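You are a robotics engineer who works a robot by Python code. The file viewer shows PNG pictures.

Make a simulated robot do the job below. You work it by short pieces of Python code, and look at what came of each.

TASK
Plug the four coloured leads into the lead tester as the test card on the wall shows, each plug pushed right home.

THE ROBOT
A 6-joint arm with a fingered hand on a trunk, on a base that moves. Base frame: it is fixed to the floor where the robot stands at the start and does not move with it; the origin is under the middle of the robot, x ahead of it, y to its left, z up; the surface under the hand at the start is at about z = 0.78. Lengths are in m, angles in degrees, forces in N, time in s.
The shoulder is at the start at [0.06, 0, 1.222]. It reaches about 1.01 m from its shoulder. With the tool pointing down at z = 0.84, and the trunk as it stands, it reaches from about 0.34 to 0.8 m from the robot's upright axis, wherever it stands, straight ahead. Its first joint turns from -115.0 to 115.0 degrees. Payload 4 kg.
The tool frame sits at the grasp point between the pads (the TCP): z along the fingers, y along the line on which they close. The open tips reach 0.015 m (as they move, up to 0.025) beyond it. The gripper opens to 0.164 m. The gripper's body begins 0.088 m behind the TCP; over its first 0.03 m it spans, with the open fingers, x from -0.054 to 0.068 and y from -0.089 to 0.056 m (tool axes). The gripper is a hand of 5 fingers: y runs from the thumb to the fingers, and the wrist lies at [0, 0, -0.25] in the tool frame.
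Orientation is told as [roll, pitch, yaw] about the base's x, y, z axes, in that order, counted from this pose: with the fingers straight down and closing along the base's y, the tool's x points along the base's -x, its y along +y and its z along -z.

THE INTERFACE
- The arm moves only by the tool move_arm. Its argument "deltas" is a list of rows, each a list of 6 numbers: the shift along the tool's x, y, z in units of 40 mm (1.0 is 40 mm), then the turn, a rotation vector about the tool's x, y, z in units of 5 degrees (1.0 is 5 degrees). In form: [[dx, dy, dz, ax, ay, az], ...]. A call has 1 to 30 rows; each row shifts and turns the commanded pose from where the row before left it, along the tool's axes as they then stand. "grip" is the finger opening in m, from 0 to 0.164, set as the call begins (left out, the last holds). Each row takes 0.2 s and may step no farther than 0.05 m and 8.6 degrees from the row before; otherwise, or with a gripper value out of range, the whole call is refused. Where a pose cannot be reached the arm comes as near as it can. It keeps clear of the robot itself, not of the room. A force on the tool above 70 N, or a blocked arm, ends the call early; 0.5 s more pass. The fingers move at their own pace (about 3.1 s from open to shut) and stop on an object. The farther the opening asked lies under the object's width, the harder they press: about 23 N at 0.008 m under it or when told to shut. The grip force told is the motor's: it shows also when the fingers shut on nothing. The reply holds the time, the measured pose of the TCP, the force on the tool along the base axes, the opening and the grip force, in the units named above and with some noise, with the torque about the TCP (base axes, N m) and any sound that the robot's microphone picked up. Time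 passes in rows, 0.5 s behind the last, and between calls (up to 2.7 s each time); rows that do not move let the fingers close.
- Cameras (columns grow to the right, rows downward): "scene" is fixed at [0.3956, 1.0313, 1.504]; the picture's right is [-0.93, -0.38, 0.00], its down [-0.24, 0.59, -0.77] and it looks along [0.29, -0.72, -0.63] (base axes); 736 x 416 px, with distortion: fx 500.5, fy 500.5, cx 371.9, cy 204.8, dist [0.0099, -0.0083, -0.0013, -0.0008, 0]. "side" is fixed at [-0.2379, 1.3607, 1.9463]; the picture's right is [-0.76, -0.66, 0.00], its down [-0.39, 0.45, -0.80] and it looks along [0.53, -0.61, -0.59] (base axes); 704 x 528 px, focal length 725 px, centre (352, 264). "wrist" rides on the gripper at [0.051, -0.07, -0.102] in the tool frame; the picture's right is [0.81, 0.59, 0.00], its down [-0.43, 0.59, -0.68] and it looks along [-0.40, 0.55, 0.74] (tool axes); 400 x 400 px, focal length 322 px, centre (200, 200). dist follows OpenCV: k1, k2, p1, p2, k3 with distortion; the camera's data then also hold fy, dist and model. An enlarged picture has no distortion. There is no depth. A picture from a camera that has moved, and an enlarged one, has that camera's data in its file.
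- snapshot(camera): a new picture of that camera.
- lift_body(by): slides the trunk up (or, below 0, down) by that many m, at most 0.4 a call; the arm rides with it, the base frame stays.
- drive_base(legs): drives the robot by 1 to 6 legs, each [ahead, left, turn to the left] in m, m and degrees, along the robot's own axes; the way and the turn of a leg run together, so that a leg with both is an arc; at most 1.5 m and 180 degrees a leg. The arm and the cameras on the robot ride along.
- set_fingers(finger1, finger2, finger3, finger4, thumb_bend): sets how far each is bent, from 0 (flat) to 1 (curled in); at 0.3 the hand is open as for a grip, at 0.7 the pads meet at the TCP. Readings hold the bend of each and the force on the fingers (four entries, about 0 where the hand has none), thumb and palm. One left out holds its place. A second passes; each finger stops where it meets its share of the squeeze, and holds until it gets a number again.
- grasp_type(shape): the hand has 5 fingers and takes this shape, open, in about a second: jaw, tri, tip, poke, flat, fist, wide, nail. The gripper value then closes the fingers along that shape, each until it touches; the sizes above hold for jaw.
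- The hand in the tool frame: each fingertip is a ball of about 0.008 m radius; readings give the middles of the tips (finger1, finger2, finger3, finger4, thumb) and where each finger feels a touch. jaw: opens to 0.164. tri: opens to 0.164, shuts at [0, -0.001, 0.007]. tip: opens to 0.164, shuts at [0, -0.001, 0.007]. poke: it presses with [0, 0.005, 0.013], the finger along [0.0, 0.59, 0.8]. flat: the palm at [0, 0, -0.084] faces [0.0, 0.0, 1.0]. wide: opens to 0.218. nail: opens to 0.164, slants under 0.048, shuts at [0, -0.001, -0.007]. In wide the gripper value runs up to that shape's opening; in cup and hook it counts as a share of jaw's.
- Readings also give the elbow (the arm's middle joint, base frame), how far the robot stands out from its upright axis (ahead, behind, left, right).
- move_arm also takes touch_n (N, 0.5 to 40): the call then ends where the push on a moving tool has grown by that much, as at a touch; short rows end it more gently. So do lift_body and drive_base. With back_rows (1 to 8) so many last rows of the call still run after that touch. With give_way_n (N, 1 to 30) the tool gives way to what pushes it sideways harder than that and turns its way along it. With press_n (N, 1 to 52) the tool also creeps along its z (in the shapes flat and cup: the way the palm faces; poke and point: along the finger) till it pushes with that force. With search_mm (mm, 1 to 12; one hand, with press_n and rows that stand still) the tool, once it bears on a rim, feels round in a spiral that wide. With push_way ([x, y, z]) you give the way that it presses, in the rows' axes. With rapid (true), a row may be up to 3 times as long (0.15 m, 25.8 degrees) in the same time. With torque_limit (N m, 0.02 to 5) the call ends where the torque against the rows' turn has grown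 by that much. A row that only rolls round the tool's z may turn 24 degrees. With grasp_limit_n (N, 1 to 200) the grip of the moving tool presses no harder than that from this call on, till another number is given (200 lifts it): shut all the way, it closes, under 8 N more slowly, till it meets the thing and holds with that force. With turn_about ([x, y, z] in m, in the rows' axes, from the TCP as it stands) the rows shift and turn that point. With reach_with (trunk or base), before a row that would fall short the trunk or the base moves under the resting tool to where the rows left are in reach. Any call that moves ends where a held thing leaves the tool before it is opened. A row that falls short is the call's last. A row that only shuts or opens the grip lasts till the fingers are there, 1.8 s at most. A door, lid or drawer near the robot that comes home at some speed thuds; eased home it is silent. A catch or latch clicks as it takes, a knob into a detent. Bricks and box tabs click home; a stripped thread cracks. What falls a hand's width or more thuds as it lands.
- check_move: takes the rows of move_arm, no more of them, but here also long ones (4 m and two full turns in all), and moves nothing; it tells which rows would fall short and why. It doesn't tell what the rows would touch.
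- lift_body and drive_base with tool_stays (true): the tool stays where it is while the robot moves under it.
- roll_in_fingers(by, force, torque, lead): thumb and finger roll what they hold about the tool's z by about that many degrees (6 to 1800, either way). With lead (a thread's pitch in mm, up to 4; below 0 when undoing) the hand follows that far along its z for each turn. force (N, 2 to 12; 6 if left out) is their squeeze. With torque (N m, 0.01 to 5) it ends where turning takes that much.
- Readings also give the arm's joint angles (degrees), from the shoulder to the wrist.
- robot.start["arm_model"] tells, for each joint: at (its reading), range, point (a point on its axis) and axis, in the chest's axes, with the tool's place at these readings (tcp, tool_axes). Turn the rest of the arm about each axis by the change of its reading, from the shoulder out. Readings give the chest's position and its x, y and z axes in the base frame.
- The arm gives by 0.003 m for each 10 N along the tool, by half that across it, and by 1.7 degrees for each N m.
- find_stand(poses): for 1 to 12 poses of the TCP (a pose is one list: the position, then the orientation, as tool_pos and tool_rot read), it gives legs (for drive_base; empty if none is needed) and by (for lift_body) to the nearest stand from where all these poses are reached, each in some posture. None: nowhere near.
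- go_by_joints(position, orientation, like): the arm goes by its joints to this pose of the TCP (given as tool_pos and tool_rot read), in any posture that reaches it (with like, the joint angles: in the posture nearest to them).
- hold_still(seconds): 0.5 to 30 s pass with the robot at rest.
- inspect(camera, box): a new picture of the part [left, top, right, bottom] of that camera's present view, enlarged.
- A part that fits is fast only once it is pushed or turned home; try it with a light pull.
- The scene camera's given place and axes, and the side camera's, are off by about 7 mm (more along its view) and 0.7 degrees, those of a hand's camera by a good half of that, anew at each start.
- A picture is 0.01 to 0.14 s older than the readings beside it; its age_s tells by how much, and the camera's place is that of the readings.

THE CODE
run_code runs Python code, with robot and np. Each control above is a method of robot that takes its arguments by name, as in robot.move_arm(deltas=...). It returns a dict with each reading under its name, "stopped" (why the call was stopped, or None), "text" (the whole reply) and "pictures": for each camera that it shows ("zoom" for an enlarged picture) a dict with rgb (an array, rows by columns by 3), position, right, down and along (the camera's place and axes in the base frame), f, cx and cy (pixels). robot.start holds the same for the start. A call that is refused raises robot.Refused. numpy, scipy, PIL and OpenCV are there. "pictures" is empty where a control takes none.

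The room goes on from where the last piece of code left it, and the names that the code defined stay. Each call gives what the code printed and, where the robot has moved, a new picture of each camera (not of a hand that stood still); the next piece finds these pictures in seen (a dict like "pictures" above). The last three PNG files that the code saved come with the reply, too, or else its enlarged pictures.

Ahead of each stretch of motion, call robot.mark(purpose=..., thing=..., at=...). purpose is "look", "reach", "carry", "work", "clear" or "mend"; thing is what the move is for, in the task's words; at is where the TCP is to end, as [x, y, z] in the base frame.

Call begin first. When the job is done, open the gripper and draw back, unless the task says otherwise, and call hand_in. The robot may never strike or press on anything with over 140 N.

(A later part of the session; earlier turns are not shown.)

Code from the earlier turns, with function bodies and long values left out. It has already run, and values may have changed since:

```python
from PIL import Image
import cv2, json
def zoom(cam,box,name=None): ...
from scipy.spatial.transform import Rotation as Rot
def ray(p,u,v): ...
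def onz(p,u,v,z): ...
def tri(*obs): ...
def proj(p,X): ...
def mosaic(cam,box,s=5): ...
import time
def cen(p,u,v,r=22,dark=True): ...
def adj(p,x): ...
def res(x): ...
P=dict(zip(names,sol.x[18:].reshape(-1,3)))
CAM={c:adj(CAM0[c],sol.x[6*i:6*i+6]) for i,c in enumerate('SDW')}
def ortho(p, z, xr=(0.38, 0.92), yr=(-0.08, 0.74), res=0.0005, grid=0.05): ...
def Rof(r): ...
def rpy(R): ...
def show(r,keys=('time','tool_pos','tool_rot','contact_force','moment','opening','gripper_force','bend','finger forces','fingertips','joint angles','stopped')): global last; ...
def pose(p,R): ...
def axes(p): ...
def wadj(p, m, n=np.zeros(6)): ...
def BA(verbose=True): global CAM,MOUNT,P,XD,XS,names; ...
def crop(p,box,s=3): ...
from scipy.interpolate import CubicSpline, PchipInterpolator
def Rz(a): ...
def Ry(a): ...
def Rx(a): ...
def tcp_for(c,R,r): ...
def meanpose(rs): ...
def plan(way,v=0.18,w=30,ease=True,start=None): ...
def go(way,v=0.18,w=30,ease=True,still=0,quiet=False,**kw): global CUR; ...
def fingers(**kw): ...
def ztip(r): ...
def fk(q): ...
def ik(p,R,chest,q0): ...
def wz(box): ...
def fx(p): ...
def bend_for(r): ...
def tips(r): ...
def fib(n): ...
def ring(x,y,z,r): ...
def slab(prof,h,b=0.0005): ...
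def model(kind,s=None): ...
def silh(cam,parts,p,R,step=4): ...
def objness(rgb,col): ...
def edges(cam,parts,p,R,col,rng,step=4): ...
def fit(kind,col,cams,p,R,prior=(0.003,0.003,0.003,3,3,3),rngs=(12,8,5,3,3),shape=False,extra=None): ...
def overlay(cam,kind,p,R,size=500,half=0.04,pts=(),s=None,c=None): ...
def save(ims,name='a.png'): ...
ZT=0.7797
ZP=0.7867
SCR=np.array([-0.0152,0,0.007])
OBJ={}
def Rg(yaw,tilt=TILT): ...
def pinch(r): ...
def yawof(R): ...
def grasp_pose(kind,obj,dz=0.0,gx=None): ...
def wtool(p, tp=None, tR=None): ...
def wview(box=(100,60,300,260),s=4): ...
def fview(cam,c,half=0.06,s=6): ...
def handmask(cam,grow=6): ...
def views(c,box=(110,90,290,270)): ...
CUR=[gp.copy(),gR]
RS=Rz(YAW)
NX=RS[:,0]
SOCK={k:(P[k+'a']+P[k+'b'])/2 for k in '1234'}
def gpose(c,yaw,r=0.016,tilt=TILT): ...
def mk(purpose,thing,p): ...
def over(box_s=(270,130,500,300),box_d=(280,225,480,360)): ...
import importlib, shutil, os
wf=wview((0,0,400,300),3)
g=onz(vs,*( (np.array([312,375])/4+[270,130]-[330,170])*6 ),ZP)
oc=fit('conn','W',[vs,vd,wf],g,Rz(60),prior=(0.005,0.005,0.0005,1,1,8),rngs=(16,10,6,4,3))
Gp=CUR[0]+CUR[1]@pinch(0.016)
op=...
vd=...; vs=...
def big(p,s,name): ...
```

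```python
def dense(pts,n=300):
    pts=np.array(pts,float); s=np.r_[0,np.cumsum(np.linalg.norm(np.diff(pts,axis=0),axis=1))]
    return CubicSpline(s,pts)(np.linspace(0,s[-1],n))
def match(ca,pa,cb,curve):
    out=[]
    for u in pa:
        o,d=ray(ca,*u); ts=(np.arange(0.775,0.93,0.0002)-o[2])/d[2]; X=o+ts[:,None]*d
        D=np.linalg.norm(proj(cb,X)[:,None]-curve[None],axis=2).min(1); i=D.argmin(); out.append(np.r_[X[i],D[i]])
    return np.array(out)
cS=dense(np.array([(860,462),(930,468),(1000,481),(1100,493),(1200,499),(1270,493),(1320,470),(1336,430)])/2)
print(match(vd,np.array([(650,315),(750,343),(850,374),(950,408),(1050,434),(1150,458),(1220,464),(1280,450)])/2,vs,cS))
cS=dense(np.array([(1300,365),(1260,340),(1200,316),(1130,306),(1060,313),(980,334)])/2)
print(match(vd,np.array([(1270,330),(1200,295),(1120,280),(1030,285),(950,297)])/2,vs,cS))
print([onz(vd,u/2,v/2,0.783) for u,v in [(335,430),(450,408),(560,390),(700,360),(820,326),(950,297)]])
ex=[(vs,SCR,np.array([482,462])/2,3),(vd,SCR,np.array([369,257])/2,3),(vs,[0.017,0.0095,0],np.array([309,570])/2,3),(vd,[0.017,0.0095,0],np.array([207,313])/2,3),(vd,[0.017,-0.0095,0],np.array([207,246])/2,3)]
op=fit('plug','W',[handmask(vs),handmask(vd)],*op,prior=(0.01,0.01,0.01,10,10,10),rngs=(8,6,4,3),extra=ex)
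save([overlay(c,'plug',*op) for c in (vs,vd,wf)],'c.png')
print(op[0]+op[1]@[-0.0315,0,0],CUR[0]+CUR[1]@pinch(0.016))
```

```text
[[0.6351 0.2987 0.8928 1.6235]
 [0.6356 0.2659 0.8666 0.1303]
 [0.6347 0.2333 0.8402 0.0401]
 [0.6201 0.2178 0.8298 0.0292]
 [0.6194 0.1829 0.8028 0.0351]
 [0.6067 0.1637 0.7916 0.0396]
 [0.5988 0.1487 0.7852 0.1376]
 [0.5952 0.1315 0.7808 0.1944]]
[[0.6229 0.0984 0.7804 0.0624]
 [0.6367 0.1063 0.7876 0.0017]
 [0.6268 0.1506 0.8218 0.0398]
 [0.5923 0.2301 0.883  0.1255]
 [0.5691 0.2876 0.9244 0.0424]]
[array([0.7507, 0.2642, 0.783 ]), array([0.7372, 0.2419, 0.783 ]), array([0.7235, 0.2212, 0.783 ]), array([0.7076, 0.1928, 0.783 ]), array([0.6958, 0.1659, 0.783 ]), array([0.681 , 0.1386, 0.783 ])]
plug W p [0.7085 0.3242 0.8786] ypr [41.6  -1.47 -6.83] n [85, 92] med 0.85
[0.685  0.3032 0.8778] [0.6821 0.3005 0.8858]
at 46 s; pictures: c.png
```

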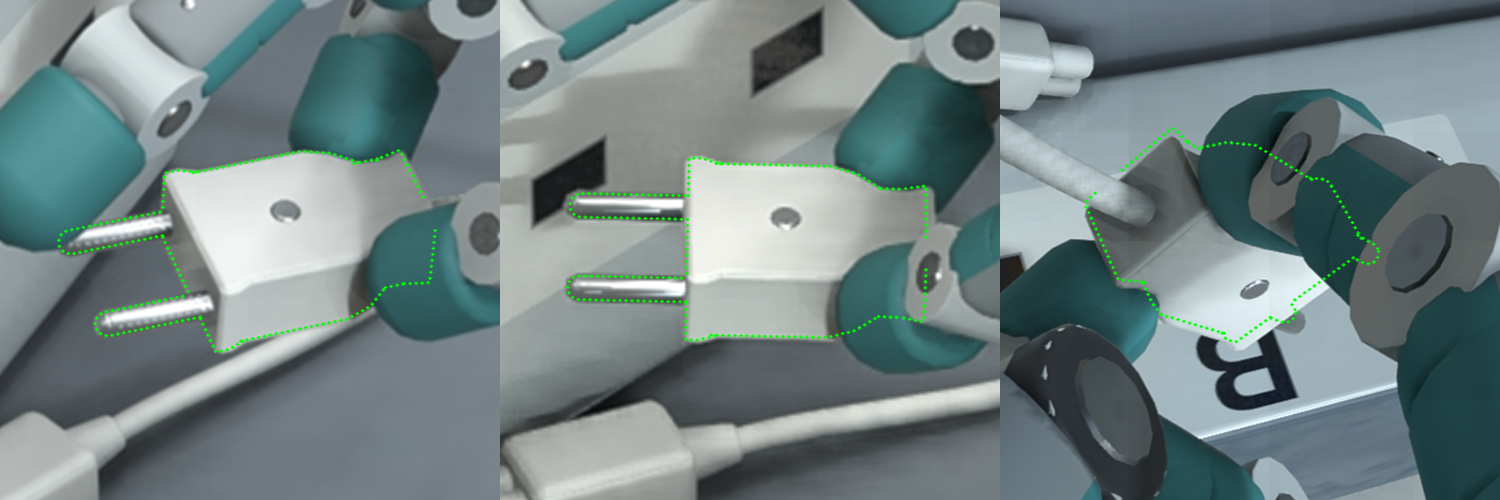

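```python
cv1=np.array([tri((CAM['S'],*a),(CAM['D'],*b))[0] for a,b in zip([(1043,771),(1112,783),(1062,905),(995,894)],[(801,633),(845,655),(767,729),(722,706)])])
cv2_=np.array([tri((CAM['S'],*a),(CAM['D'],*b))[0] for a,b in zip([(1043,661),(1199,645),(1206,687),(1049,707)],[(835,559),(960,569),(953,605),(827,595)])])
print(cv1,cv2_)
cv1=np.array([onz(CAM['D'],*b,ZT+0.0215) for b in [(801,633),(845,655),(767,729),(722,706)]]);cv2_=np.array([onz(CAM['D'],*b,ZT+0.0215) for b in [(835,559),(960,569),(953,605),(827,595)]])
print(cv1,cv2_)
open('rod.py','w').write('''
import numpy as np
from scipy.spatial.transform import Rotation as Rot
from scipy.interpolate import CubicSpline
from scipy.linalg import cho_factor,cho_solve
ZT=0.7797
def skew(v):
    o=np.zeros(v.shape[:-1]+(3,3));o[...,0,1]=-v[...,2];o[...,0,2]=v[...,1];o[...,1,0]=v[...,2];o[...,1,2]=-v[...,0];o[...,2,0]=-v[...,1];o[...,2,1]=v[...,0];return o
def rexp(w):
    t=np.linalg.norm(w,axis=-1)[...,None,None]+1e-12;K=skew(w);return np.eye(3)+np.sin(t)/t*K+(1-np.cos(t))/t**2*K@K
def rlog(R):
    v=np.stack([R[...,2,1]-R[...,1,2],R[...,0,2]-R[...,2,0],R[...,1,0]-R[...,0,1]],-1)/2
    s=np.linalg.norm(v,axis=-1);c=(np.trace(R,axis1=-2,axis2=-1)-1)/2
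    return v*(np.arctan2(s,c)/np.maximum(s,1e-12))[...,None]
def Rz(a): return Rot.from_euler('z',a,degrees=True).as_matrix()
FL=np.diag([-1.,-1,1])
class Rod:
    # body 0: plug (its x points along the cord, away from the pins); body N+1: connector
    def __init__(s,pts,plug,conn,N=22,EI=1.5e-4,w=0.27,mp=0.16,mc=0.08,mu=0.4,tau=0.0,gj=0.8):
        s.N=N;s.mu=mu;s.tau=tau
        a=plug[0]+plug[1]@[-0.038,0,0];b=conn[0]+conn[1]@[-0.0385,0,0]
        p=np.array(pts,float);p[0]=a[:2];p[-1]=b[:2]
        t=np.r_[0,np.cumsum(np.linalg.norm(np.diff(p,axis=0),axis=1))];q=CubicSpline(t,p)(np.linspace(0,t[-1],N+1))
        d=np.diff(q,axis=0);s.L=np.r_[0.038,np.linalg.norm(d,axis=1),0.0385]
        s.R=np.array([plug[1]@FL]+[Rz(np.degrees(np.arctan2(y,x))) for x,y in d]+[conn[1]]);s.p=np.array(plug[0],float)
        s.rest=np.swapaxes(s.R[:-1],1,2)@s.R[1:];l=s.L[1:-1].mean()
        s.K=np.tile(np.array([gj,1,1])*EI/l,(N+1,1));s.K[[0,-1]]*=2
        B=[];Q=[];r=[];m=[]
        for x in(0.004,0.034):
            for y in(-1,1):
                for z in(-1,1): B.append(0);Q.append([x,y*(0.011 if x<0.01 else 0.006),z*0.004]);r.append(0.003);m.append(mp/8)
        for y in(-1,1): B.append(0);Q.append([-0.017,y*0.0095,0]);r.append(0.002);m.append(0)
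        for i in range(1,N+1):
            for f in(1/6,.5,5/6): B.append(i);Q.append([f*s.L[i],0,0]);r.append(0.0026);m.append(w*s.L[i]/3)
        for x in(0.012,0.0355):
            for y in(-1,1):
                for z in(-1,1): B.append(N+1);Q.append([x,y*0.006,z*0.004]);r.append(0.003);m.append(mc/8)
        for y in(-1,1): B.append(N+1);Q.append([0.047,y*0.0036,0]);r.append(0.0038);m.append(0)
        s.B=np.array(B);s.Q=np.array(Q);s.r=np.array(r);s.m=np.array(m)
        s.T=(np.arange(N+2)[None]<s.B[:,None]).astype(float)
        s.hold={};s.Nf=None;s.obs=[];s.kc=60.
    def nodes(s,p=None,R=None):
        p=s.p if p is None else p;R=s.R if R is None else R
        return p+np.r_[np.zeros((1,3)),np.cumsum(R[:,:,0]*s.L[:,None],0)]
    def pts(s,p,R): return s.nodes(p,R)[s.B]+np.einsum('nij,nj->ni',R[s.B],s.Q)
    def end(s,k): return (s.p.copy(),s.R[0]@FL) if k=='plug' else (s.nodes()[-1],s.R[-1].copy())
    def contacts(s,X):
        pen=[ZT+s.r-X[:,2]];n=[np.tile([0,0,1.],(len(X),1))]
        for name,c,R,h in s.obs:
            q=(X-c)@R;e=np.abs(q)-(h-0.0015);o=np.maximum(e,0);dn=np.linalg.norm(o,axis=1)
            ins=dn<1e-9;g=o/np.maximum(dn,1e-9)[:,None]
            if ins.any(): g[ins]=np.eye(3)[e[ins].argmax(1)];dn=np.where(ins,e.max(1),dn)
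            pen.append(s.r+0.0015-dn);n.append((g*np.sign(q))@R.T)
        return np.array(pen),np.array(n)
    def step(s,its=14,c=0.15):
        N=s.N;X0=s.pts(s.p,s.R);rel0=np.swapaxes(s.R[:-1],1,2)@s.R[1:];n=3+3*(N+2);eps=2e-5
        def parts(p,R):
            X=s.pts(p,R);pen,nn=s.contacts(X);rel=np.swapaxes(R[:-1],1,2)@R[1:]
            th=rlog(np.swapaxes(s.rest,1,2)@rel);dth=rlog(np.swapaxes(rel0,1,2)@rel) if s.tau else None
            H=[]
            for k,(hp,hR) in s.hold.items():
                e,eR=(p,R[0]@FL) if k=='plug' else (s.nodes(p,R)[-1],R[-1])
                H.append((k,e-hp,rlog(eR@hR.T)))
            return X,pen,nn,th,dth,H
        def en(P_):
            X,pen,nn,th,dth,H=P_;D=X-X0
            e=(s.m*X[:,2]).sum()+.5*s.kc*(np.maximum(pen,0)**2).sum()+.5*(s.K*th**2).sum()+.5*c/len(X)*(D**2).sum()
            u=D[fi]-fn*(D[fi]*fn).sum(1)[:,None];e+=(ff*np.sqrt((u**2).sum(1)+eps**2)).sum()
            if s.tau: e+=s.tau*np.sqrt((dth**2).sum(1)+1e-6).sum()
            for k,a,b in H: e+=.5*300*a@a+.5*0.5*b@b
            return e
        P_=parts(s.p,s.R)
        if s.Nf is None: s.Nf=s.kc*np.maximum(P_[1],0)
        for it in range(its):
            X,pen,nn,th,dth,H=P_
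            if it>=2 and it%3==2: s.Nf=0.5*s.Nf+0.5*s.kc*np.maximum(pen,0)
            fo,fi=np.nonzero(s.Nf>1e-5);ff=s.mu*s.Nf[fo,fi];fn=nn[fo,fi]
            D=X-X0;A=s.R[:,:,0]*s.L[:,None]
            arm=s.T[:,:,None]*A[None];arm[np.arange(len(X)),s.B]=np.einsum('nij,nj->ni',s.R[s.B],s.Q)
            J=np.concatenate([np.tile(np.eye(3),(len(X),1,1)),(-skew(arm)).transpose(0,2,1,3).reshape(len(X),3,-1)],2)
            G=c/len(X)*D;G[:,2]+=s.m;W=np.tile(np.eye(3)*c/len(X),(len(X),1,1))
            co,ci=np.nonzero(pen>-2e-5);cn=nn[co,ci]
            np.add.at(G,ci,-s.kc*np.maximum(pen[co,ci],0)[:,None]*cn);np.add.at(W,ci,s.kc*cn[:,:,None]*cn[:,None])
            u=D[fi]-fn*(D[fi]*fn).sum(1)[:,None];un=np.sqrt((u**2).sum(1)+eps**2);wf=ff/un
            np.add.at(G,fi,wf[:,None]*u)
            if it==0: wf=ff/1.5e-3
            uh=u/un[:,None]
            np.add.at(W,fi,wf[:,None,None]*(np.eye(3)-fn[:,:,None]*fn[:,None]-0.6*uh[:,:,None]*uh[:,None]))
            J2=J.reshape(-1,n);g=J2.T@G.ravel();Hs=J2.T@(W@J).reshape(-1,n)
            Kd=s.K.copy();M=s.K*th
            if s.tau:
                wt=s.tau/np.sqrt((dth**2).sum(1)+1e-6);M=M+wt[:,None]*dth;Kd=Kd+(wt[:,None] if it else s.tau/0.02)
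            Mw=np.einsum('nij,nj->ni',s.R[1:],M+0.5*np.cross(th,s.K*th));Kw=(s.R[1:]*Kd[:,None])@np.swapaxes(s.R[1:],1,2)
            gv=g[3:].reshape(-1,3);gv[1:]+=Mw;gv[:-1]-=Mw
            Hb=np.zeros((N+2,N+2,3,3));i=np.arange(N+1);Hb[i,i]+=Kw;Hb[i+1,i+1]+=Kw;Hb[i,i+1]-=Kw;Hb[i+1,i]-=Kw
            j=np.arange(N+2);Hb[j,j]+=np.eye(3)*6e-4
            Hs[3:,3:]+=Hb.transpose(0,2,1,3).reshape(n-3,n-3)
            for k,a,b in H:
                Jp=np.zeros((3,n));Jp[:,:3]=np.eye(3);o=3
                if k=='conn': Jp[:,3:]=(-skew(A)).transpose(1,0,2).reshape(3,-1);o=n-3
                g+=300*Jp.T@a;Hs+=300*Jp.T@Jp;g[o:o+3]+=0.5*b;Hs[o:o+3,o:o+3]+=0.5*np.eye(3)
            dx=-np.linalg.solve(Hs,g);e0=en(P_);al=1.
            for ls in range(8):
                p=s.p+al*dx[:3];R=rexp(al*dx[3:].reshape(-1,3))@s.R;Pn=parts(p,R)
                if en(Pn)<e0+1e-12: break
                al*=.4
            else:
                continue
            s.p,s.R,P_=p,R,Pn
            if it>5 and np.abs(Pn[0]-X).max()<2e-6: break
        X,pen,nn=P_[:3];Nn=s.kc*np.maximum(pen,0);s.Nf=0.5*s.Nf+0.5*Nn
        D=X-X0;s.F={}
        for o,ob in enumerate(s.obs):
            f=Nn[o+1][:,None]*nn[o+1];u=D-nn[o+1]*(D*nn[o+1]).sum(1)[:,None]
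            f=f-s.mu*Nn[o+1][:,None]*u/np.sqrt((u**2).sum(1)+eps**2)[:,None];s.F[ob[0]]=-f.sum(0)
    def move(s,k,way,ds=0.004,log=None):
        s.hold.setdefault(k,s.end(k))
        for p1,R1 in way:
            p0,R0=s.hold[k];w=rlog(R1@R0.T);n=int(max(np.linalg.norm(p1-p0)/ds,np.linalg.norm(w)*0.1/ds))+1
            for i in range(1,n+1):
                s.hold[k]=(p0+(p1-p0)*i/n,rexp(w*i/n)@R0);s.step()
                if log is not None: log.append((s.nodes(),dict(s.F)))
''')
import sys; sys.path.insert(0,os.getcwd())
import rod, copy; importlib.reload(rod)
px={'W':[(1115,520),(1160,548),(1210,582),(1260,611),(1310,636),(1360,660),(1410,681),(1450,691),(1485,691),(1512,676),(1527,645),(1522,612),(1500,583),(1460,560),(1420,543),(1375,527),(1330,517),(1280,499),(1230,479),(1185,456),(1145,433)],
'R':[(1197,741),(1250,729),(1300,717),(1350,705),(1400,689),(1450,676),(1500,661),(1540,640),(1563,610),(1568,575),(1555,543),(1528,521),(1495,516),(1455,526),(1410,541),(1360,561),(1310,583),(1255,604),(1205,622),(1155,638)],
'Y':[(239,515),(238,560),(234,620),(230,690),(229,760),(230,820),(236,865),(252,903),(280,927),(315,934),(350,922),(375,893),(385,850),(381,800),(370,760),(361,700),(353,640),(348,580),(345,520),(343,478)],
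'B':[(541,817),(495,795),(445,766),(400,733),(362,705),(320,677),(280,649),(240,622),(205,606),(175,608),(145,625),(128,655),(128,688),(148,717),(185,738),(230,751),(285,765),(335,781),(385,799),(440,824),(485,847),(515,863)]}
CL={k:np.array([(0.92-v*0.0005,0.74-u*0.0005) for u,v in a]) for k,a in px.items()}
OBJ0=dict(OBJ); OBJ0['Wp']=(np.array([0.6784,0.224,ZP]),Rz(65.5))
def boxof(name,c4,top):
    c=c4.mean(0);e1=(c4[1]-c4[0]+c4[2]-c4[3])/2;e2=(c4[3]-c4[0]+c4[2]-c4[1])/2
    return (name,np.array([c[0],c[1],top-0.05]),Rz(np.degrees(np.arctan2(e1[1],e1[0]))),np.array([np.linalg.norm(e1[:2])/2,np.linalg.norm(e2[:2])/2,0.05]))
OBS=[('tester',np.array([0.7852,0.4336,0.784])+NX*0.055,RS,np.array([0.055,0.248,0.1])),boxof('frame',np.array([P[k] for k in('f1','f2','f3','f4')]),0.7988),boxof('cov1',cv1,ZT+0.0215),boxof('cov2',cv2_,ZT+0.0215),
 ('fuses',np.array([0.495,0.05,0.745]),np.eye(3),np.array([0.063,0.032,0.05]))]
def mkrod(c,**kw):
    r=rod.Rod(CL[c],OBJ0[c+'p'],OBJ0[c+'c'],**kw); r.obs=OBS
    for i in range(6): r.step()
    return r
def neckpose(c,yaw): return (np.array(c)+Rz(yaw)@[0.0315,0,0],Rz(yaw))
W1=[neckpose([0.668,0.197,0.7867],64),neckpose([0.669,0.206,0.805],66),neckpose([0.674,0.247,0.843],57),op]
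for EI in (0.6e-4,1.5e-4,4e-4):
    t0=time.time(); rr=mkrod('W',EI=EI); rr.move('plug',W1); n=rr.nodes()
    print(EI,round(time.time()-t0,1),'L',rr.L[1:-1].sum(),'conn',rr.end('conn')[0],yawof(rr.end('conn')[1])); print(n[2:14].T)
```

```text
[[0.687  0.4689 0.7985]
 [0.6602 0.4664 0.7997]
 [0.6555 0.5228 0.7956]
 [0.6779 0.5297 0.8002]] [[0.7079 0.4232 0.8042]
 [0.6545 0.3932 0.8072]
 [0.6463 0.4068 0.7991]
 [0.6989 0.4383 0.7966]]
[[0.685  0.4706 0.8012]
 [0.6588 0.4679 0.8012]
 [0.6508 0.5279 0.8012]
 [0.6771 0.5307 0.8012]] [[0.7101 0.4213 0.8012]
 [0.66   0.3866 0.8012]
 [0.6448 0.4082 0.8012]
 [0.6947 0.4429 0.8012]]
6e-05 2.6 L 0.47655203542293034 conn [0.713  0.2085 0.7866] 81.60166348139136
[[0.6657 0.654  0.6443 0.6361 0.6282 0.6196 0.6093 0.5971 0.5837 0.5706 0.5645 0.5689]
 [0.2841 0.2705 0.2569 0.2422 0.2263 0.2098 0.1932 0.1768 0.1604 0.1435 0.1229 0.1019]
 [0.8695 0.8573 0.8435 0.8299 0.8173 0.8062 0.7969 0.7896 0.7847 0.7823 0.7822 0.7823]]
0.00015 2.6 L 0.47655203542293034 conn [0.7248 0.2093 0.7866] 61.174826601343185
[[0.6642 0.649  0.635  0.6221 0.6095 0.5962 0.5816 0.5657 0.549  0.533  0.5249 0.5291]
 [0.2848 0.2725 0.2605 0.2479 0.2347 0.2217 0.2094 0.1979 0.1862 0.1726 0.1528 0.1318]
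 [0.8715 0.8622 0.8508 0.8387 0.8269 0.8157 0.8054 0.7963 0.789  0.7839 0.7821 0.7822]]
0.0004 1.7 L 0.47655203542293034 conn [0.7622 0.2337 0.7867] 37.10078675526482
[[0.6636 0.6467 0.6305 0.6153 0.6006 0.5858 0.5701 0.5539 0.5379 0.5244 0.522  0.5342]
 [0.2852 0.2737 0.2629 0.2516 0.24   0.2286 0.2179 0.2074 0.1955 0.1803 0.1594 0.1417]
 [0.8724 0.865  0.8555 0.845  0.834  0.823  0.8124 0.8027 0.794  0.787  0.783  0.782 ]]
at 46 s; pictures: none, as the robot has not moved
```

```python
def curvecost(rr,obs):
    # obs: list of (cam, pixel list)
    n=rr.nodes(); c=dense(n[1:-1],250); e=[]
    for cam,pts in obs:
        u=proj(cam,c); sc=((c-cam['position'])@cam['along']).mean()/cam['f']
        e+=list(np.linalg.norm(np.array(pts)[:,None]-u[None],axis=2).min(1)*sc)
    return float(np.sqrt(np.mean(np.square(e))))
OBW1=[(vs,np.array([(860,462),(1000,481),(1100,493),(1200,499),(1320,470),(1336,430),(1260,340),(1130,306),(980,334),(450,607)])/2),
      (vd,np.array([(650,315),(750,343),(850,374),(950,408),(1050,434),(1150,458),(1280,450),(1305,400),(1270,330),(1120,280),(950,297),(700,360),(450,408)])/2)]
t0=time.time()
for EI,tau,mu,mc in [(1.5e-4,0,0.15,0.08),(1.5e-4,0,0.3,0.03),(4e-4,0,0.15,0.05),(1.5e-4,0.001,0.4,0.05),(1.5e-4,0.002,0.4,0.05),(0.5e-4,0.002,0.4,0.05),(0.5e-4,0.004,0.4,0.05),(1.5e-4,0.004,0.4,0.05),(1.5e-4,0.001,0.2,0.05),(0.5e-4,0.001,0.2,0.05),(1e-3,0,0.4,0.08),(1e-3,0,0.2,0.08)]:
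    rr=mkrod('W',EI=EI,tau=tau,mu=mu,mc=mc); rr.move('plug',W1)
    print(EI,tau,mu,mc,'conn',rr.end('conn')[0],round(yawof(rr.end('conn')[1])),'cost',round(curvecost(rr,OBW1)*1000,1),rr.nodes()[13])
print(time.time()-t0)
```

```text
0.00015 0 0.15 0.08 conn [0.7624 0.2354 0.7866] 44 cost 14.1 [0.5418 0.1355 0.7823]
0.00015 0 0.3 0.03 conn [0.763  0.233  0.7877] 54 cost 13.0 [0.5582 0.1181 0.7823]
0.0004 0 0.15 0.05 conn [0.7624 0.2466 0.7873] 28 cost 22.6 [0.5311 0.1523 0.782 ]
0.00015 0.001 0.4 0.05 conn [0.7628 0.2384 0.787 ] 39 cost 14.1 [0.5439 0.129  0.7822]
0.00015 0.002 0.4 0.05 conn [0.7631 0.2472 0.7871] 28 cost 22.0 [0.5345 0.1462 0.7822]
5e-05 0.002 0.4 0.05 conn [0.7631 0.2461 0.7871] 30 cost 19.6 [0.5376 0.1409 0.7822]
5e-05 0.004 0.4 0.05 conn [0.7641 0.2587 0.7869] 28 cost 23.9 [0.5385 0.1484 0.7821]
0.00015 0.004 0.4 0.05 conn [0.7641 0.259  0.7869] 28 cost 23.6 [0.5383 0.1489 0.7822]
0.00015 0.001 0.2 0.05 conn [0.7631 0.2534 0.7871] 31 cost 21.3 [0.5385 0.1447 0.7821]
5e-05 0.001 0.2 0.05 conn [0.7631 0.2506 0.787 ] 35 cost 17.2 [0.5434 0.1369 0.7822]
0.001 0 0.4 0.08 conn [0.7628 0.2463 0.7867] 26 cost 22.7 [0.5295 0.1543 0.7823]
0.001 0 0.2 0.08 conn [0.7626 0.2474 0.7867] 24 cost 23.9 [0.5282 0.1571 0.7822]
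28.844055891036987
at 46 s; pictures: none, as the robot has not moved
```

```python
redc=('redc',OBJ0['Rc'][0]+OBJ0['Rc'][1]@[-0.015,0,-0.04],OBJ0['Rc'][1],np.array([0.025,0.009,0.047]))
def mkrod(c,fold=1,obs=None,**kw):
    r=rod.Rod(CL[c],OBJ0[c+'p'],OBJ0[c+'c'],**kw); r.obs=OBS+(obs or [])
    a=np.linalg.norm(rod.rlog(r.rest),axis=1); r.K[a>0.3]*=fold
    for i in range(6): r.step()
    return r
t0=time.time()
for EI,tau,mu,mc,fold in [(0.3e-4,0.002,0.8,0.03,1),(0.3e-4,0.004,0.8,0.03,1),(0.3e-4,0.008,0.8,0.05,1),(2e-4,0.002,0.8,0.03,1),(0.6e-4,0,0.4,0.05,30),(0.6e-4,0,0.15,0.05,10),(1e-4,0,0.3,0.03,10),(0.4e-4,0,0.1,0.03,1),(0.8e-4,0,0.1,0.03,1),(0.3e-4,0.0007,0.1,0.05,1),(4e-4,0,0.4,0.05,1),(0.5e-4,0.002,0.4,0.05,1)]:
    rr=mkrod('W',EI=EI,tau=tau,mu=mu,mc=mc,fold=fold,obs=[redc]); rr.move('plug',W1)
    print(EI,tau,mu,mc,fold,'conn',rr.end('conn')[0],round(yawof(rr.end('conn')[1])),'cost',round(curvecost(rr,OBW1)*1000,1),rr.nodes()[13],rr.F['redc'])
print(time.time()-t0)
```

```text
3e-05 0.002 0.8 0.03 1 conn [0.7634 0.2393 0.7875] 46 cost 11.7 [0.5626 0.1085 0.7821] [-0. -0. -0.]
3e-05 0.004 0.8 0.03 1 conn [0.7641 0.2527 0.7871] 28 cost 22.2 [0.5379 0.1447 0.7823] [-0. -0. -0.]
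3e-05 0.008 0.8 0.05 1 conn [0.7649 0.2626 0.787 ] 29 cost 22.7 [0.5419 0.1464 0.7826] [-0.0047  0.0032  0.0006]
0.0002 0.002 0.8 0.03 1 conn [0.7632 0.243  0.7875] 32 cost 17.4 [0.5394 0.1358 0.7823] [-0. -0. -0.]
6e-05 0 0.4 0.05 30 conn [0.7084 0.2112 0.7867] 94 cost 14.2 [0.5642 0.1108 0.7821] [-0.0044  0.0209  0.0051]
6e-05 0 0.15 0.05 10 conn [0.7644 0.2453 0.7867] 63 cost 10.0 [0.5824 0.1035 0.7822] [-0.0075  0.0311  0.004 ]
0.0001 0 0.3 0.03 10 conn [0.7633 0.2376 0.7876] 54 cost 13.8 [0.5544 0.1231 0.782 ] [ 0.0059  0.0048 -0.0045]
4e-05 0 0.1 0.03 1 conn [0.7642 0.237  0.7869] 65 cost 14.3 [0.5866 0.1018 0.7823] [-0.0095  0.008  -0.0002]
8e-05 0 0.1 0.03 1 conn [0.7634 0.2473 0.7877] 49 cost 12.9 [0.5523 0.1306 0.7823] [ 0.0064  0.0029 -0.0046]
3e-05 0.0007 0.1 0.05 1 conn [0.7671 0.3032 0.7868] 58 cost 4.8 [0.6208 0.101  0.7822] [-0.0154  0.0043 -0.0027]
0.0004 0 0.4 0.05 1 conn [0.7627 0.2383 0.7871] 38 cost 16.2 [0.5372 0.1396 0.782 ] [-0. -0. -0.]
5e-05 0.002 0.4 0.05 1 conn [0.7631 0.2461 0.7871] 30 cost 19.6 [0.5376 0.1409 0.7822] [-0. -0. -0.]
23.002886533737183
at 46 s; pictures: none, as the robot has not moved
```

```python
t0=time.time()
for EI,tau,mu,mc in [(3e-5,0.0004,0.1,0.05),(3e-5,0.0007,0.15,0.05),(3e-5,0.001,0.15,0.05),(3e-5,0.001,0.2,0.03),(1e-5,0.0007,0.1,0.05),(1e-5,0.001,0.15,0.05),(1e-5,0.0012,0.25,0.03),(6e-5,0.0004,0.07,0.05),(6e-5,0.0007,0.1,0.05),(3e-5,0.0007,0.07,0.08),(3e-5,0.0004,0.05,0.08),(5e-5,0.0002,0.03,0.08),(6e-5,0,0.03,0.08),(1e-5,0.0007,0.05,0.1)]:
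    rr=mkrod('W',EI=EI,tau=tau,mu=mu,mc=mc,obs=[redc]); rr.move('plug',W1)
    print(EI,tau,mu,mc,'conn',rr.end('conn')[0],round(yawof(rr.end('conn')[1])),'cost',round(curvecost(rr,OBW1)*1000,1),rr.nodes()[13],rr.F['redc'])
print(time.time()-t0)
```

```text
3e-05 0.0004 0.1 0.05 conn [0.7661 0.2841 0.7867] 59 cost 7.9 [0.6049 0.1027 0.7823] [-0.0141  0.0045  0.    ]
3e-05 0.0007 0.15 0.05 conn [0.7636 0.2569 0.7868] 43 cost 12.6 [0.5611 0.119  0.7821] [ 0.0056  0.0029 -0.0036]
3e-05 0.001 0.15 0.05 conn [0.7644 0.2745 0.787 ] 40 cost 16.6 [0.5614 0.1295 0.7822] [ 0.0006  0.0003 -0.0006]
3e-05 0.001 0.2 0.03 conn [0.7648 0.2781 0.7876] 44 cost 13.9 [0.5712 0.1213 0.7821] [-0.      0.0003 -0.0017]
1e-05 0.0007 0.1 0.05 conn [0.7675 0.3087 0.7867] 59 cost 8.7 [0.6219 0.1068 0.7823] [-0.0123  0.0023 -0.    ]
1e-05 0.001 0.15 0.05 conn [0.7663 0.2933 0.7869] 55 cost 6.3 [0.6074 0.1015 0.7822] [-0.0026  0.0298 -0.0289]
1e-05 0.0012 0.25 0.03 conn [0.7646 0.2722 0.7876] 44 cost 13.4 [0.5687 0.12   0.7821] [-0.      0.0007 -0.0028]
6e-05 0.0004 0.07 0.05 conn [0.7669 0.3019 0.7867] 57 cost 5.4 [0.6165 0.1025 0.7822] [-0.0038  0.0189 -0.0188]
6e-05 0.0007 0.1 0.05 conn [0.7643 0.2761 0.7868] 39 cost 18.7 [0.558  0.1349 0.7822] [-0. -0. -0.]
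3e-05 0.0007 0.07 0.08 conn [0.7675 0.3092 0.7866] 59 cost 6.9 [0.624  0.1045 0.7823] [-0.005   0.013   0.0001]
3e-05 0.0004 0.05 0.08 conn [0.7676 0.3106 0.7866] 59 cost 8.9 [0.6226 0.1081 0.7823] [-0.0094 -0.0022  0.    ]
5e-05 0.0002 0.03 0.08 conn [0.7681 0.3176 0.7866] 60 cost 9.4 [0.6292 0.1098 0.7823] [-0.0072 -0.0021  0.    ]
6e-05 0 0.03 0.08 conn [0.7683 0.3142 0.7866] 64 cost 9.7 [0.629  0.1087 0.7823] [-0.0064 -0.0011 -0.    ]
1e-05 0.0007 0.05 0.1 conn [0.768  0.3171 0.7865] 59 cost 9.5 [0.6274 0.1101 0.7823] [-0.0091 -0.0024  0.    ]
22.13681173324585
at 46 s; pictures: none, as the robot has not moved
```

```python
ENS=[dict(EI=3e-5,tau=0.0007,mu=0.1,mc=0.05),dict(EI=6e-5,tau=0.0004,mu=0.07,mc=0.05),dict(EI=6e-5,tau=0,mu=0.03,mc=0.08)]
RW=[]
for e in ENS:
    rr=mkrod('W',obs=[redc],**e); rr.move('plug',W1); RW.append(rr)
def tp(X): return np.stack([(0.74-X[...,1])/0.0015,(0.92-X[...,0])/0.0015],-1)
BG=ortho(CAM['S'],0.784,res=0.0015,grid=0.1)
def draw(log,rr,every=12):
    im=(BG*0.6+90).astype(np.uint8)
    for i,(n,F) in enumerate(log):
        if i%every==0: cv2.polylines(im,[(tp(n)*8).astype(np.int32)],False,(int(255*i/len(log)),60,int(255-255*i/len(log))),1,cv2.LINE_AA,3)
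    n=rr.nodes(); cv2.polylines(im,[(tp(n)*8).astype(np.int32)],False,(0,130,0),2,cv2.LINE_AA,3)
    for q in n:
        if q[2]<0.79: cv2.circle(im,tuple(tp(q).astype(int).tolist()),3,(0,0,0),-1)
    return im
def trial(rods,k,way,free):
    ims=[];outs=[]
    for r0 in rods:
        rr=copy.deepcopy(r0);log=[];rr.move(k,way,log=log)
        for i in range(10): rr.step()
        e=rr.end(free)
        mx={o:(round(float(max(np.linalg.norm(F[o][:2]) for n,F in log)),3),int(sum(np.linalg.norm(F[o][:2])>0.004 for n,F in log))) for o in rr.F}
        print('  free',e[0],np.round(Rot.from_matrix(e[1]).as_euler('ZYX',degrees=True)),{k:v for k,v in mx.items() if v[0]>0.001})
        ims.append(draw(log,rr));outs.append(rr)
    return np.concatenate(ims,1),outs
def sockway(k,kind,zs=(0.045,0)):
    s=SOCK[k];d=0.031 if kind=='plug' else 0.024
    return [(s-NX*(d+0.005*(z>0))+[0,0,z],RS) for z in zs]+[(s,RS)]
p1=[neckpose([0.64,0.22,0.97],30),neckpose([0.63,0.16,1.08],10),neckpose([0.66,0.28,1.08],-3),neckpose([0.70,0.42,0.98],-3)]+sockway('4','plug')
p2=[neckpose([0.60,0.26,0.90],40),neckpose([0.56,0.28,0.95],30),neckpose([0.60,0.40,0.97],15),neckpose([0.69,0.46,0.93],0)]+sockway('4','plug')
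p3=[neckpose([0.69,0.40,0.92],15)]+sockway('4','plug')
ims=[]
for p in (p1,p2,p3): print('path'); ims.append(trial(RW,'plug',p,'conn')[0])
Image.fromarray(np.concatenate(ims,0)).save('a.png')
```

```text
path
  free [0.766  0.3157 0.7867] [29. -1. -0.] {'tester': (1.527, 159), 'frame': (0.029, 63), 'redc': (0.01, 5)}
  free [0.7652 0.303  0.7868] [18. -1. -1.] {'tester': (1.533, 160), 'frame': (0.03, 71), 'redc': (0.006, 1)}
  free [0.7626 0.2548 0.7866] [-15.  -1.  -1.] {'tester': (1.523, 90), 'frame': (0.013, 72), 'redc': (0.009, 15)}
path
  free [0.7648 0.2944 0.7867] [15. -1. -0.] {'tester': (1.527, 83), 'frame': (0.044, 61), 'redc': (0.084, 46)}
  free [0.7609 0.2235 0.7868] [-20.  -1.  -1.] {'tester': (1.528, 26), 'frame': (0.105, 61), 'redc': (0.081, 33)}
  free [0.765  0.1847 0.7866] [-41.  -1.  -0.] {'tester': (1.519, 33), 'frame': (0.077, 60), 'redc': (0.07, 47)}
path
  free [0.7772 0.4759 0.7867] [65. -1.  0.] {'tester': (1.522, 51), 'frame': (0.041, 40), 'cov2': (0.013, 6), 'redc': (0.015, 14)}
  free [0.7784 0.4914 0.7867] [68. -1.  0.] {'tester': (1.521, 26), 'frame': (0.039, 44), 'cov2': (0.033, 3), 'redc': (0.02, 15)}
  free [0.779  0.5025 0.7866] [68. -1.  0.] {'tester': (1.522, 5), 'frame': (0.029, 45), 'cov2': (0.006, 3), 'redc': (0.006, 6)}
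at 46 s; pictures: a.png
```

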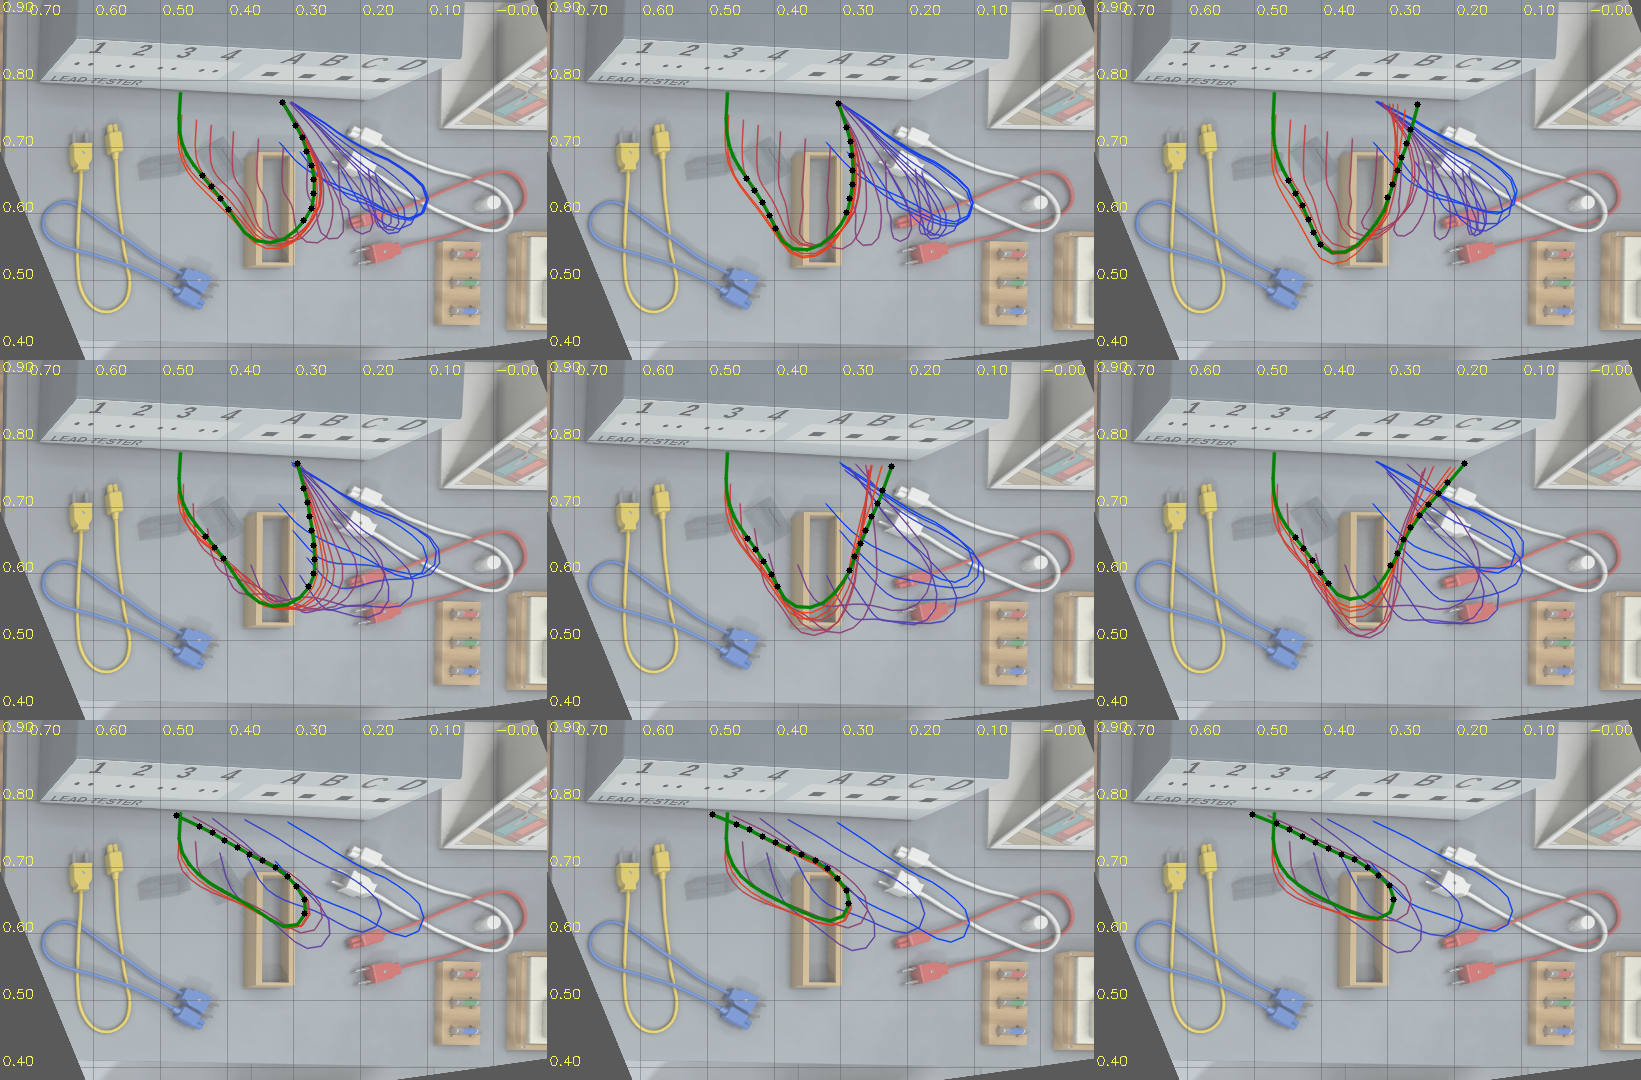

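```python
OBS[0]=('tester',np.array([0.7852,0.4336,0.714])+NX*0.055,RS,np.array([0.055,0.248,0.1]))   # lower part only, so the sockets are open in the model
for rr in RW: rr.obs=OBS+[redc]
p1=[neckpose([0.63,0.25,0.96],15),neckpose([0.60,0.26,1.04],-3),neckpose([0.62,0.38,1.04],-3),neckpose([0.68,0.46,0.96],-3)]+sockway('4','plug')
p2=[neckpose([0.63,0.26,0.96],15),neckpose([0.56,0.28,1.02],-3),neckpose([0.55,0.40,1.02],-3),neckpose([0.64,0.47,0.95],-3)]+sockway('4','plug')
p3=[neckpose([0.62,0.24,0.96],15),neckpose([0.53,0.22,1.08],-3),neckpose([0.50,0.32,1.10],-3),neckpose([0.58,0.45,1.02],-3),neckpose([0.68,0.47,0.93],-3)]+sockway('4','plug')
ims=[]
for p in (p1,p2,p3): print('path'); ims.append(trial(RW,'plug',p,'conn')[0])
Image.fromarray(np.concatenate(ims,0)).save('a.png')
```

```text
path
  free [0.7668 0.3332 0.7867] [23. -1. -0.] {'tester': (0.016, 114), 'frame': (0.03, 82), 'redc': (0.025, 36)}
  free [0.7658 0.3125 0.7868] [13. -1. -1.] {'tester': (0.018, 117), 'frame': (0.028, 86), 'redc': (0.025, 28)}
  free [0.7667 0.3307 0.7866] [20. -1. -1.] {'tester': (0.008, 103), 'frame': (0.017, 85), 'redc': (0.022, 31)}
path
  free [0.7662 0.3192 0.7867] [14. -1. -1.] {'tester': (0.024, 72), 'frame': (0.14, 90), 'redc': (0.041, 43)}
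  free [0.6906 0.2038 0.7867] [-24.  -1.  -0.] {'tester': (0.013, 13), 'frame': (0.143, 93), 'redc': (0.051, 38)}
  free [0.583  0.146  0.7866] [-66.  -1.  -0.] {'tester': (0.003, 0), 'frame': (0.027, 65), 'redc': (0.094, 92)}
path
  free [0.6933 0.2488 0.7867] [-12.  -1.  -0.] {'tester': (0.009, 33), 'frame': (0.099, 95), 'redc': (0.023, 34)}
  free [0.6321 0.1834 0.7867] [-43.  -1.  -0.] {'tester': (0.006, 10), 'frame': (0.04, 108), 'redc': (0.024, 31)}
  free [0.5706 0.163  0.7866] [-68.  -1.  -0.] {'tester': (0.003, 0), 'frame': (0.016, 91), 'redc': (0.021, 93)}
at 46 s; pictures: a.png
```

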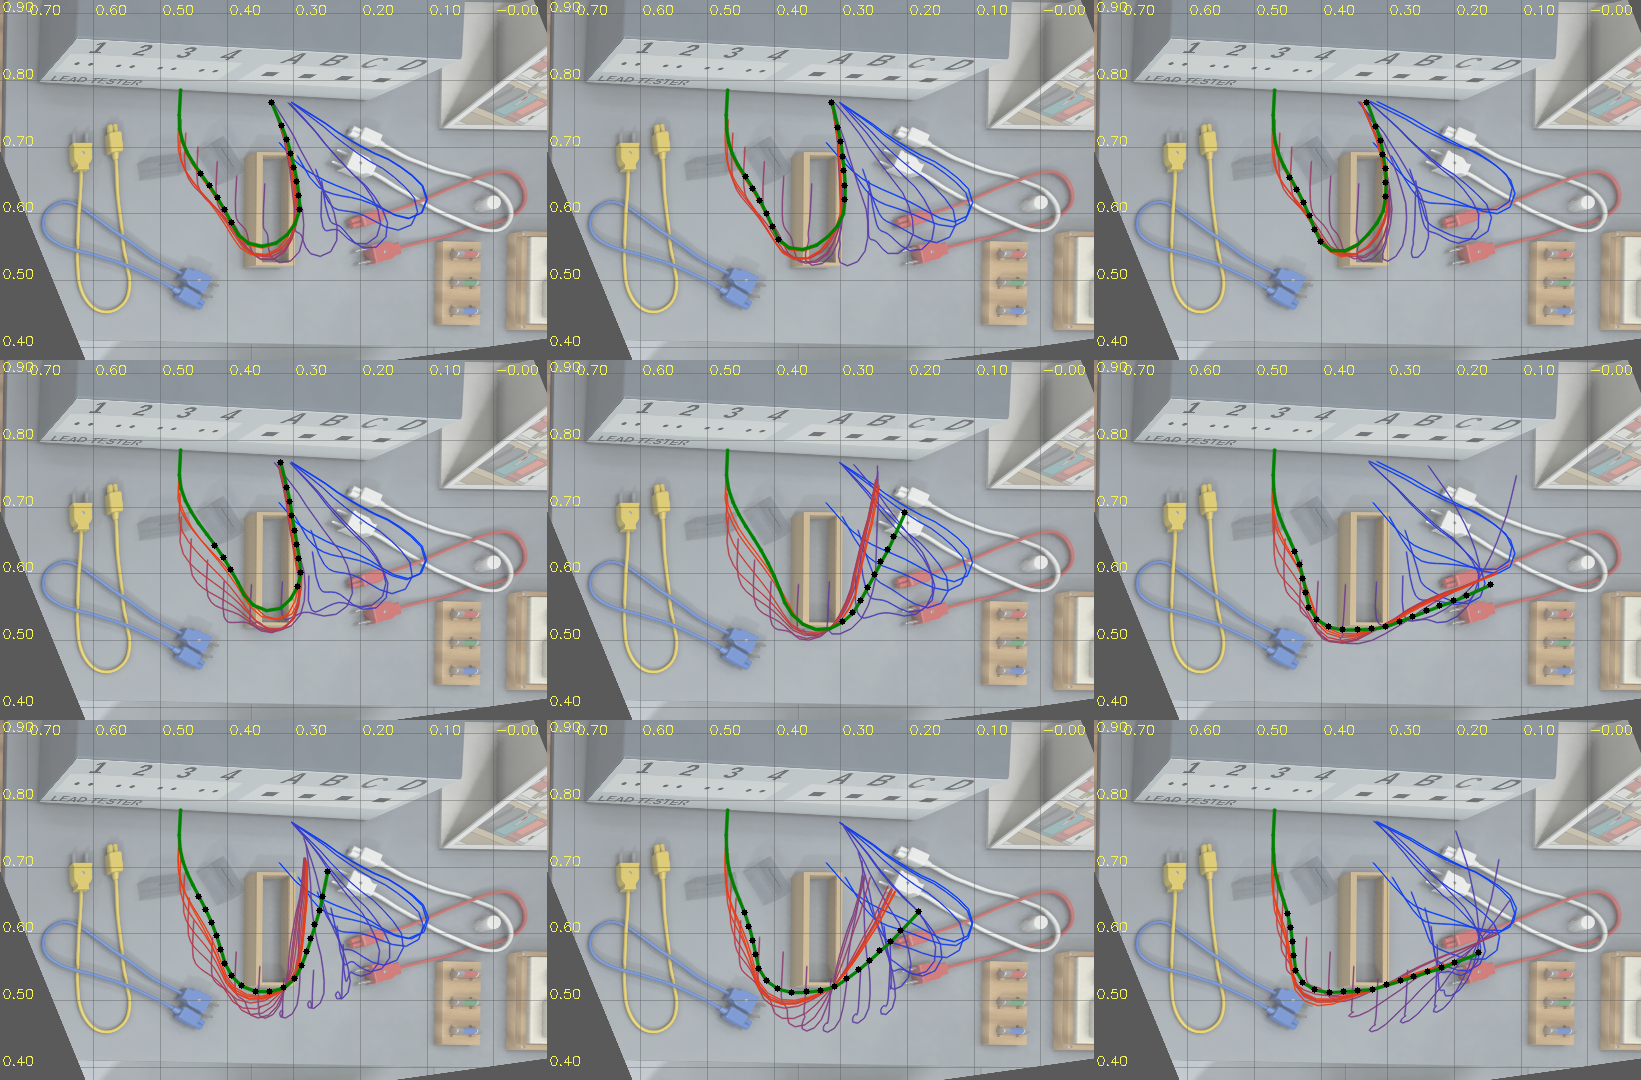

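```python
def draw(log,rr,every=12):
    im=(BG*0.6+90).astype(np.uint8)
    for i,(n,F) in enumerate(log):
        if i%every==0:
            col=(int(255*i/len(log)),60,int(255-255*i/len(log)))
            cv2.polylines(im,[(tp(n)*8).astype(np.int32)],False,col,1,cv2.LINE_AA,3)
            for q in n[n[:,2]<0.80]: cv2.circle(im,tuple(tp(q).astype(int).tolist()),2,col,-1)
    n=rr.nodes(); cv2.polylines(im,[(tp(n)*8).astype(np.int32)],False,(0,130,0),2,cv2.LINE_AA,3)
    for q in n[n[:,2]<0.79]: cv2.circle(im,tuple(tp(q).astype(int).tolist()),3,(0,0,0),-1)
    return im
p1=[neckpose([0.68,0.29,0.95],35),neckpose([0.65,0.25,1.06],25),neckpose([0.60,0.24,1.14],10),neckpose([0.60,0.33,1.14],-3),neckpose([0.64,0.44,1.05],-3),neckpose([0.70,0.47,0.93],-3)]+sockway('4','plug')
p2=[neckpose([0.675,0.28,0.95],35),neckpose([0.64,0.22,1.08],25),neckpose([0.58,0.20,1.19],10),neckpose([0.58,0.30,1.17],-3),neckpose([0.64,0.44,1.05],-3),neckpose([0.70,0.47,0.93],-3)]+sockway('4','plug')
p3=[neckpose([0.675,0.28,0.95],35),neckpose([0.66,0.20,1.08],35),neckpose([0.65,0.16,1.19],30),neckpose([0.68,0.28,1.15],15),neckpose([0.71,0.42,1.0],0),neckpose([0.72,0.47,0.91],-3)]+sockway('4','plug')
ims=[]
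for p in (p1,p2,p3): print('path'); ims.append(trial(RW,'plug',p,'conn')[0])
Image.fromarray(np.concatenate(ims,0)).save('a.png')
```

```text
path
  free [0.766  0.319  0.7868] [17. -1. -1.] {'tester': (0.01, 63), 'frame': (0.023, 104), 'cov1': (0.03, 4), 'redc': (0.016, 19)}
  free [0.7589 0.2517 0.7866] [-18.  -1.  -0.] {'tester': (0.007, 42), 'frame': (0.017, 96), 'cov1': (0.021, 2), 'redc': (0.015, 19)}
  free [0.7053 0.2306 0.7863] [-40.   0.  -0.] {'tester': (0.005, 16), 'frame': (0.01, 63), 'cov1': (0.007, 4), 'redc': (0.008, 14)}
path
  free [0.7357 0.2472 0.7875] [-12.  -3.  -1.] {'tester': (0.01, 61), 'frame': (0.016, 68), 'cov1': (0.043, 4), 'redc': (0.018, 22)}
  free [0.7052 0.2151 0.7864] [-47.   0.   0.] {'tester': (0.008, 44), 'frame': (0.01, 52), 'cov1': (0.031, 3), 'redc': (0.022, 22)}
  free [0.6807 0.2074 0.7864] [-49.  -0.  -0.] {'tester': (0.005, 11), 'frame': (0.01, 39), 'cov1': (0.007, 2), 'redc': (0.008, 20)}
path
  free [0.7656 0.3099 0.7867] [28. -1. -0.] {'tester': (0.012, 156), 'frame': (0.026, 68), 'cov1': (0.022, 1), 'redc': (0.018, 20)}
  free [0.7403 0.2136 0.7866] [-37.  -1.  -1.] {'tester': (0.018, 83), 'frame': (0.012, 42), 'cov1': (0.023, 4), 'redc': (0.019, 19)}
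  free [0.7472 0.1957 0.7866] [-40.  -1.  -1.] {'tester': (0.009, 22), 'frame': (0.011, 11), 'redc': (0.008, 20)}
at 46 s; pictures: a.png
```

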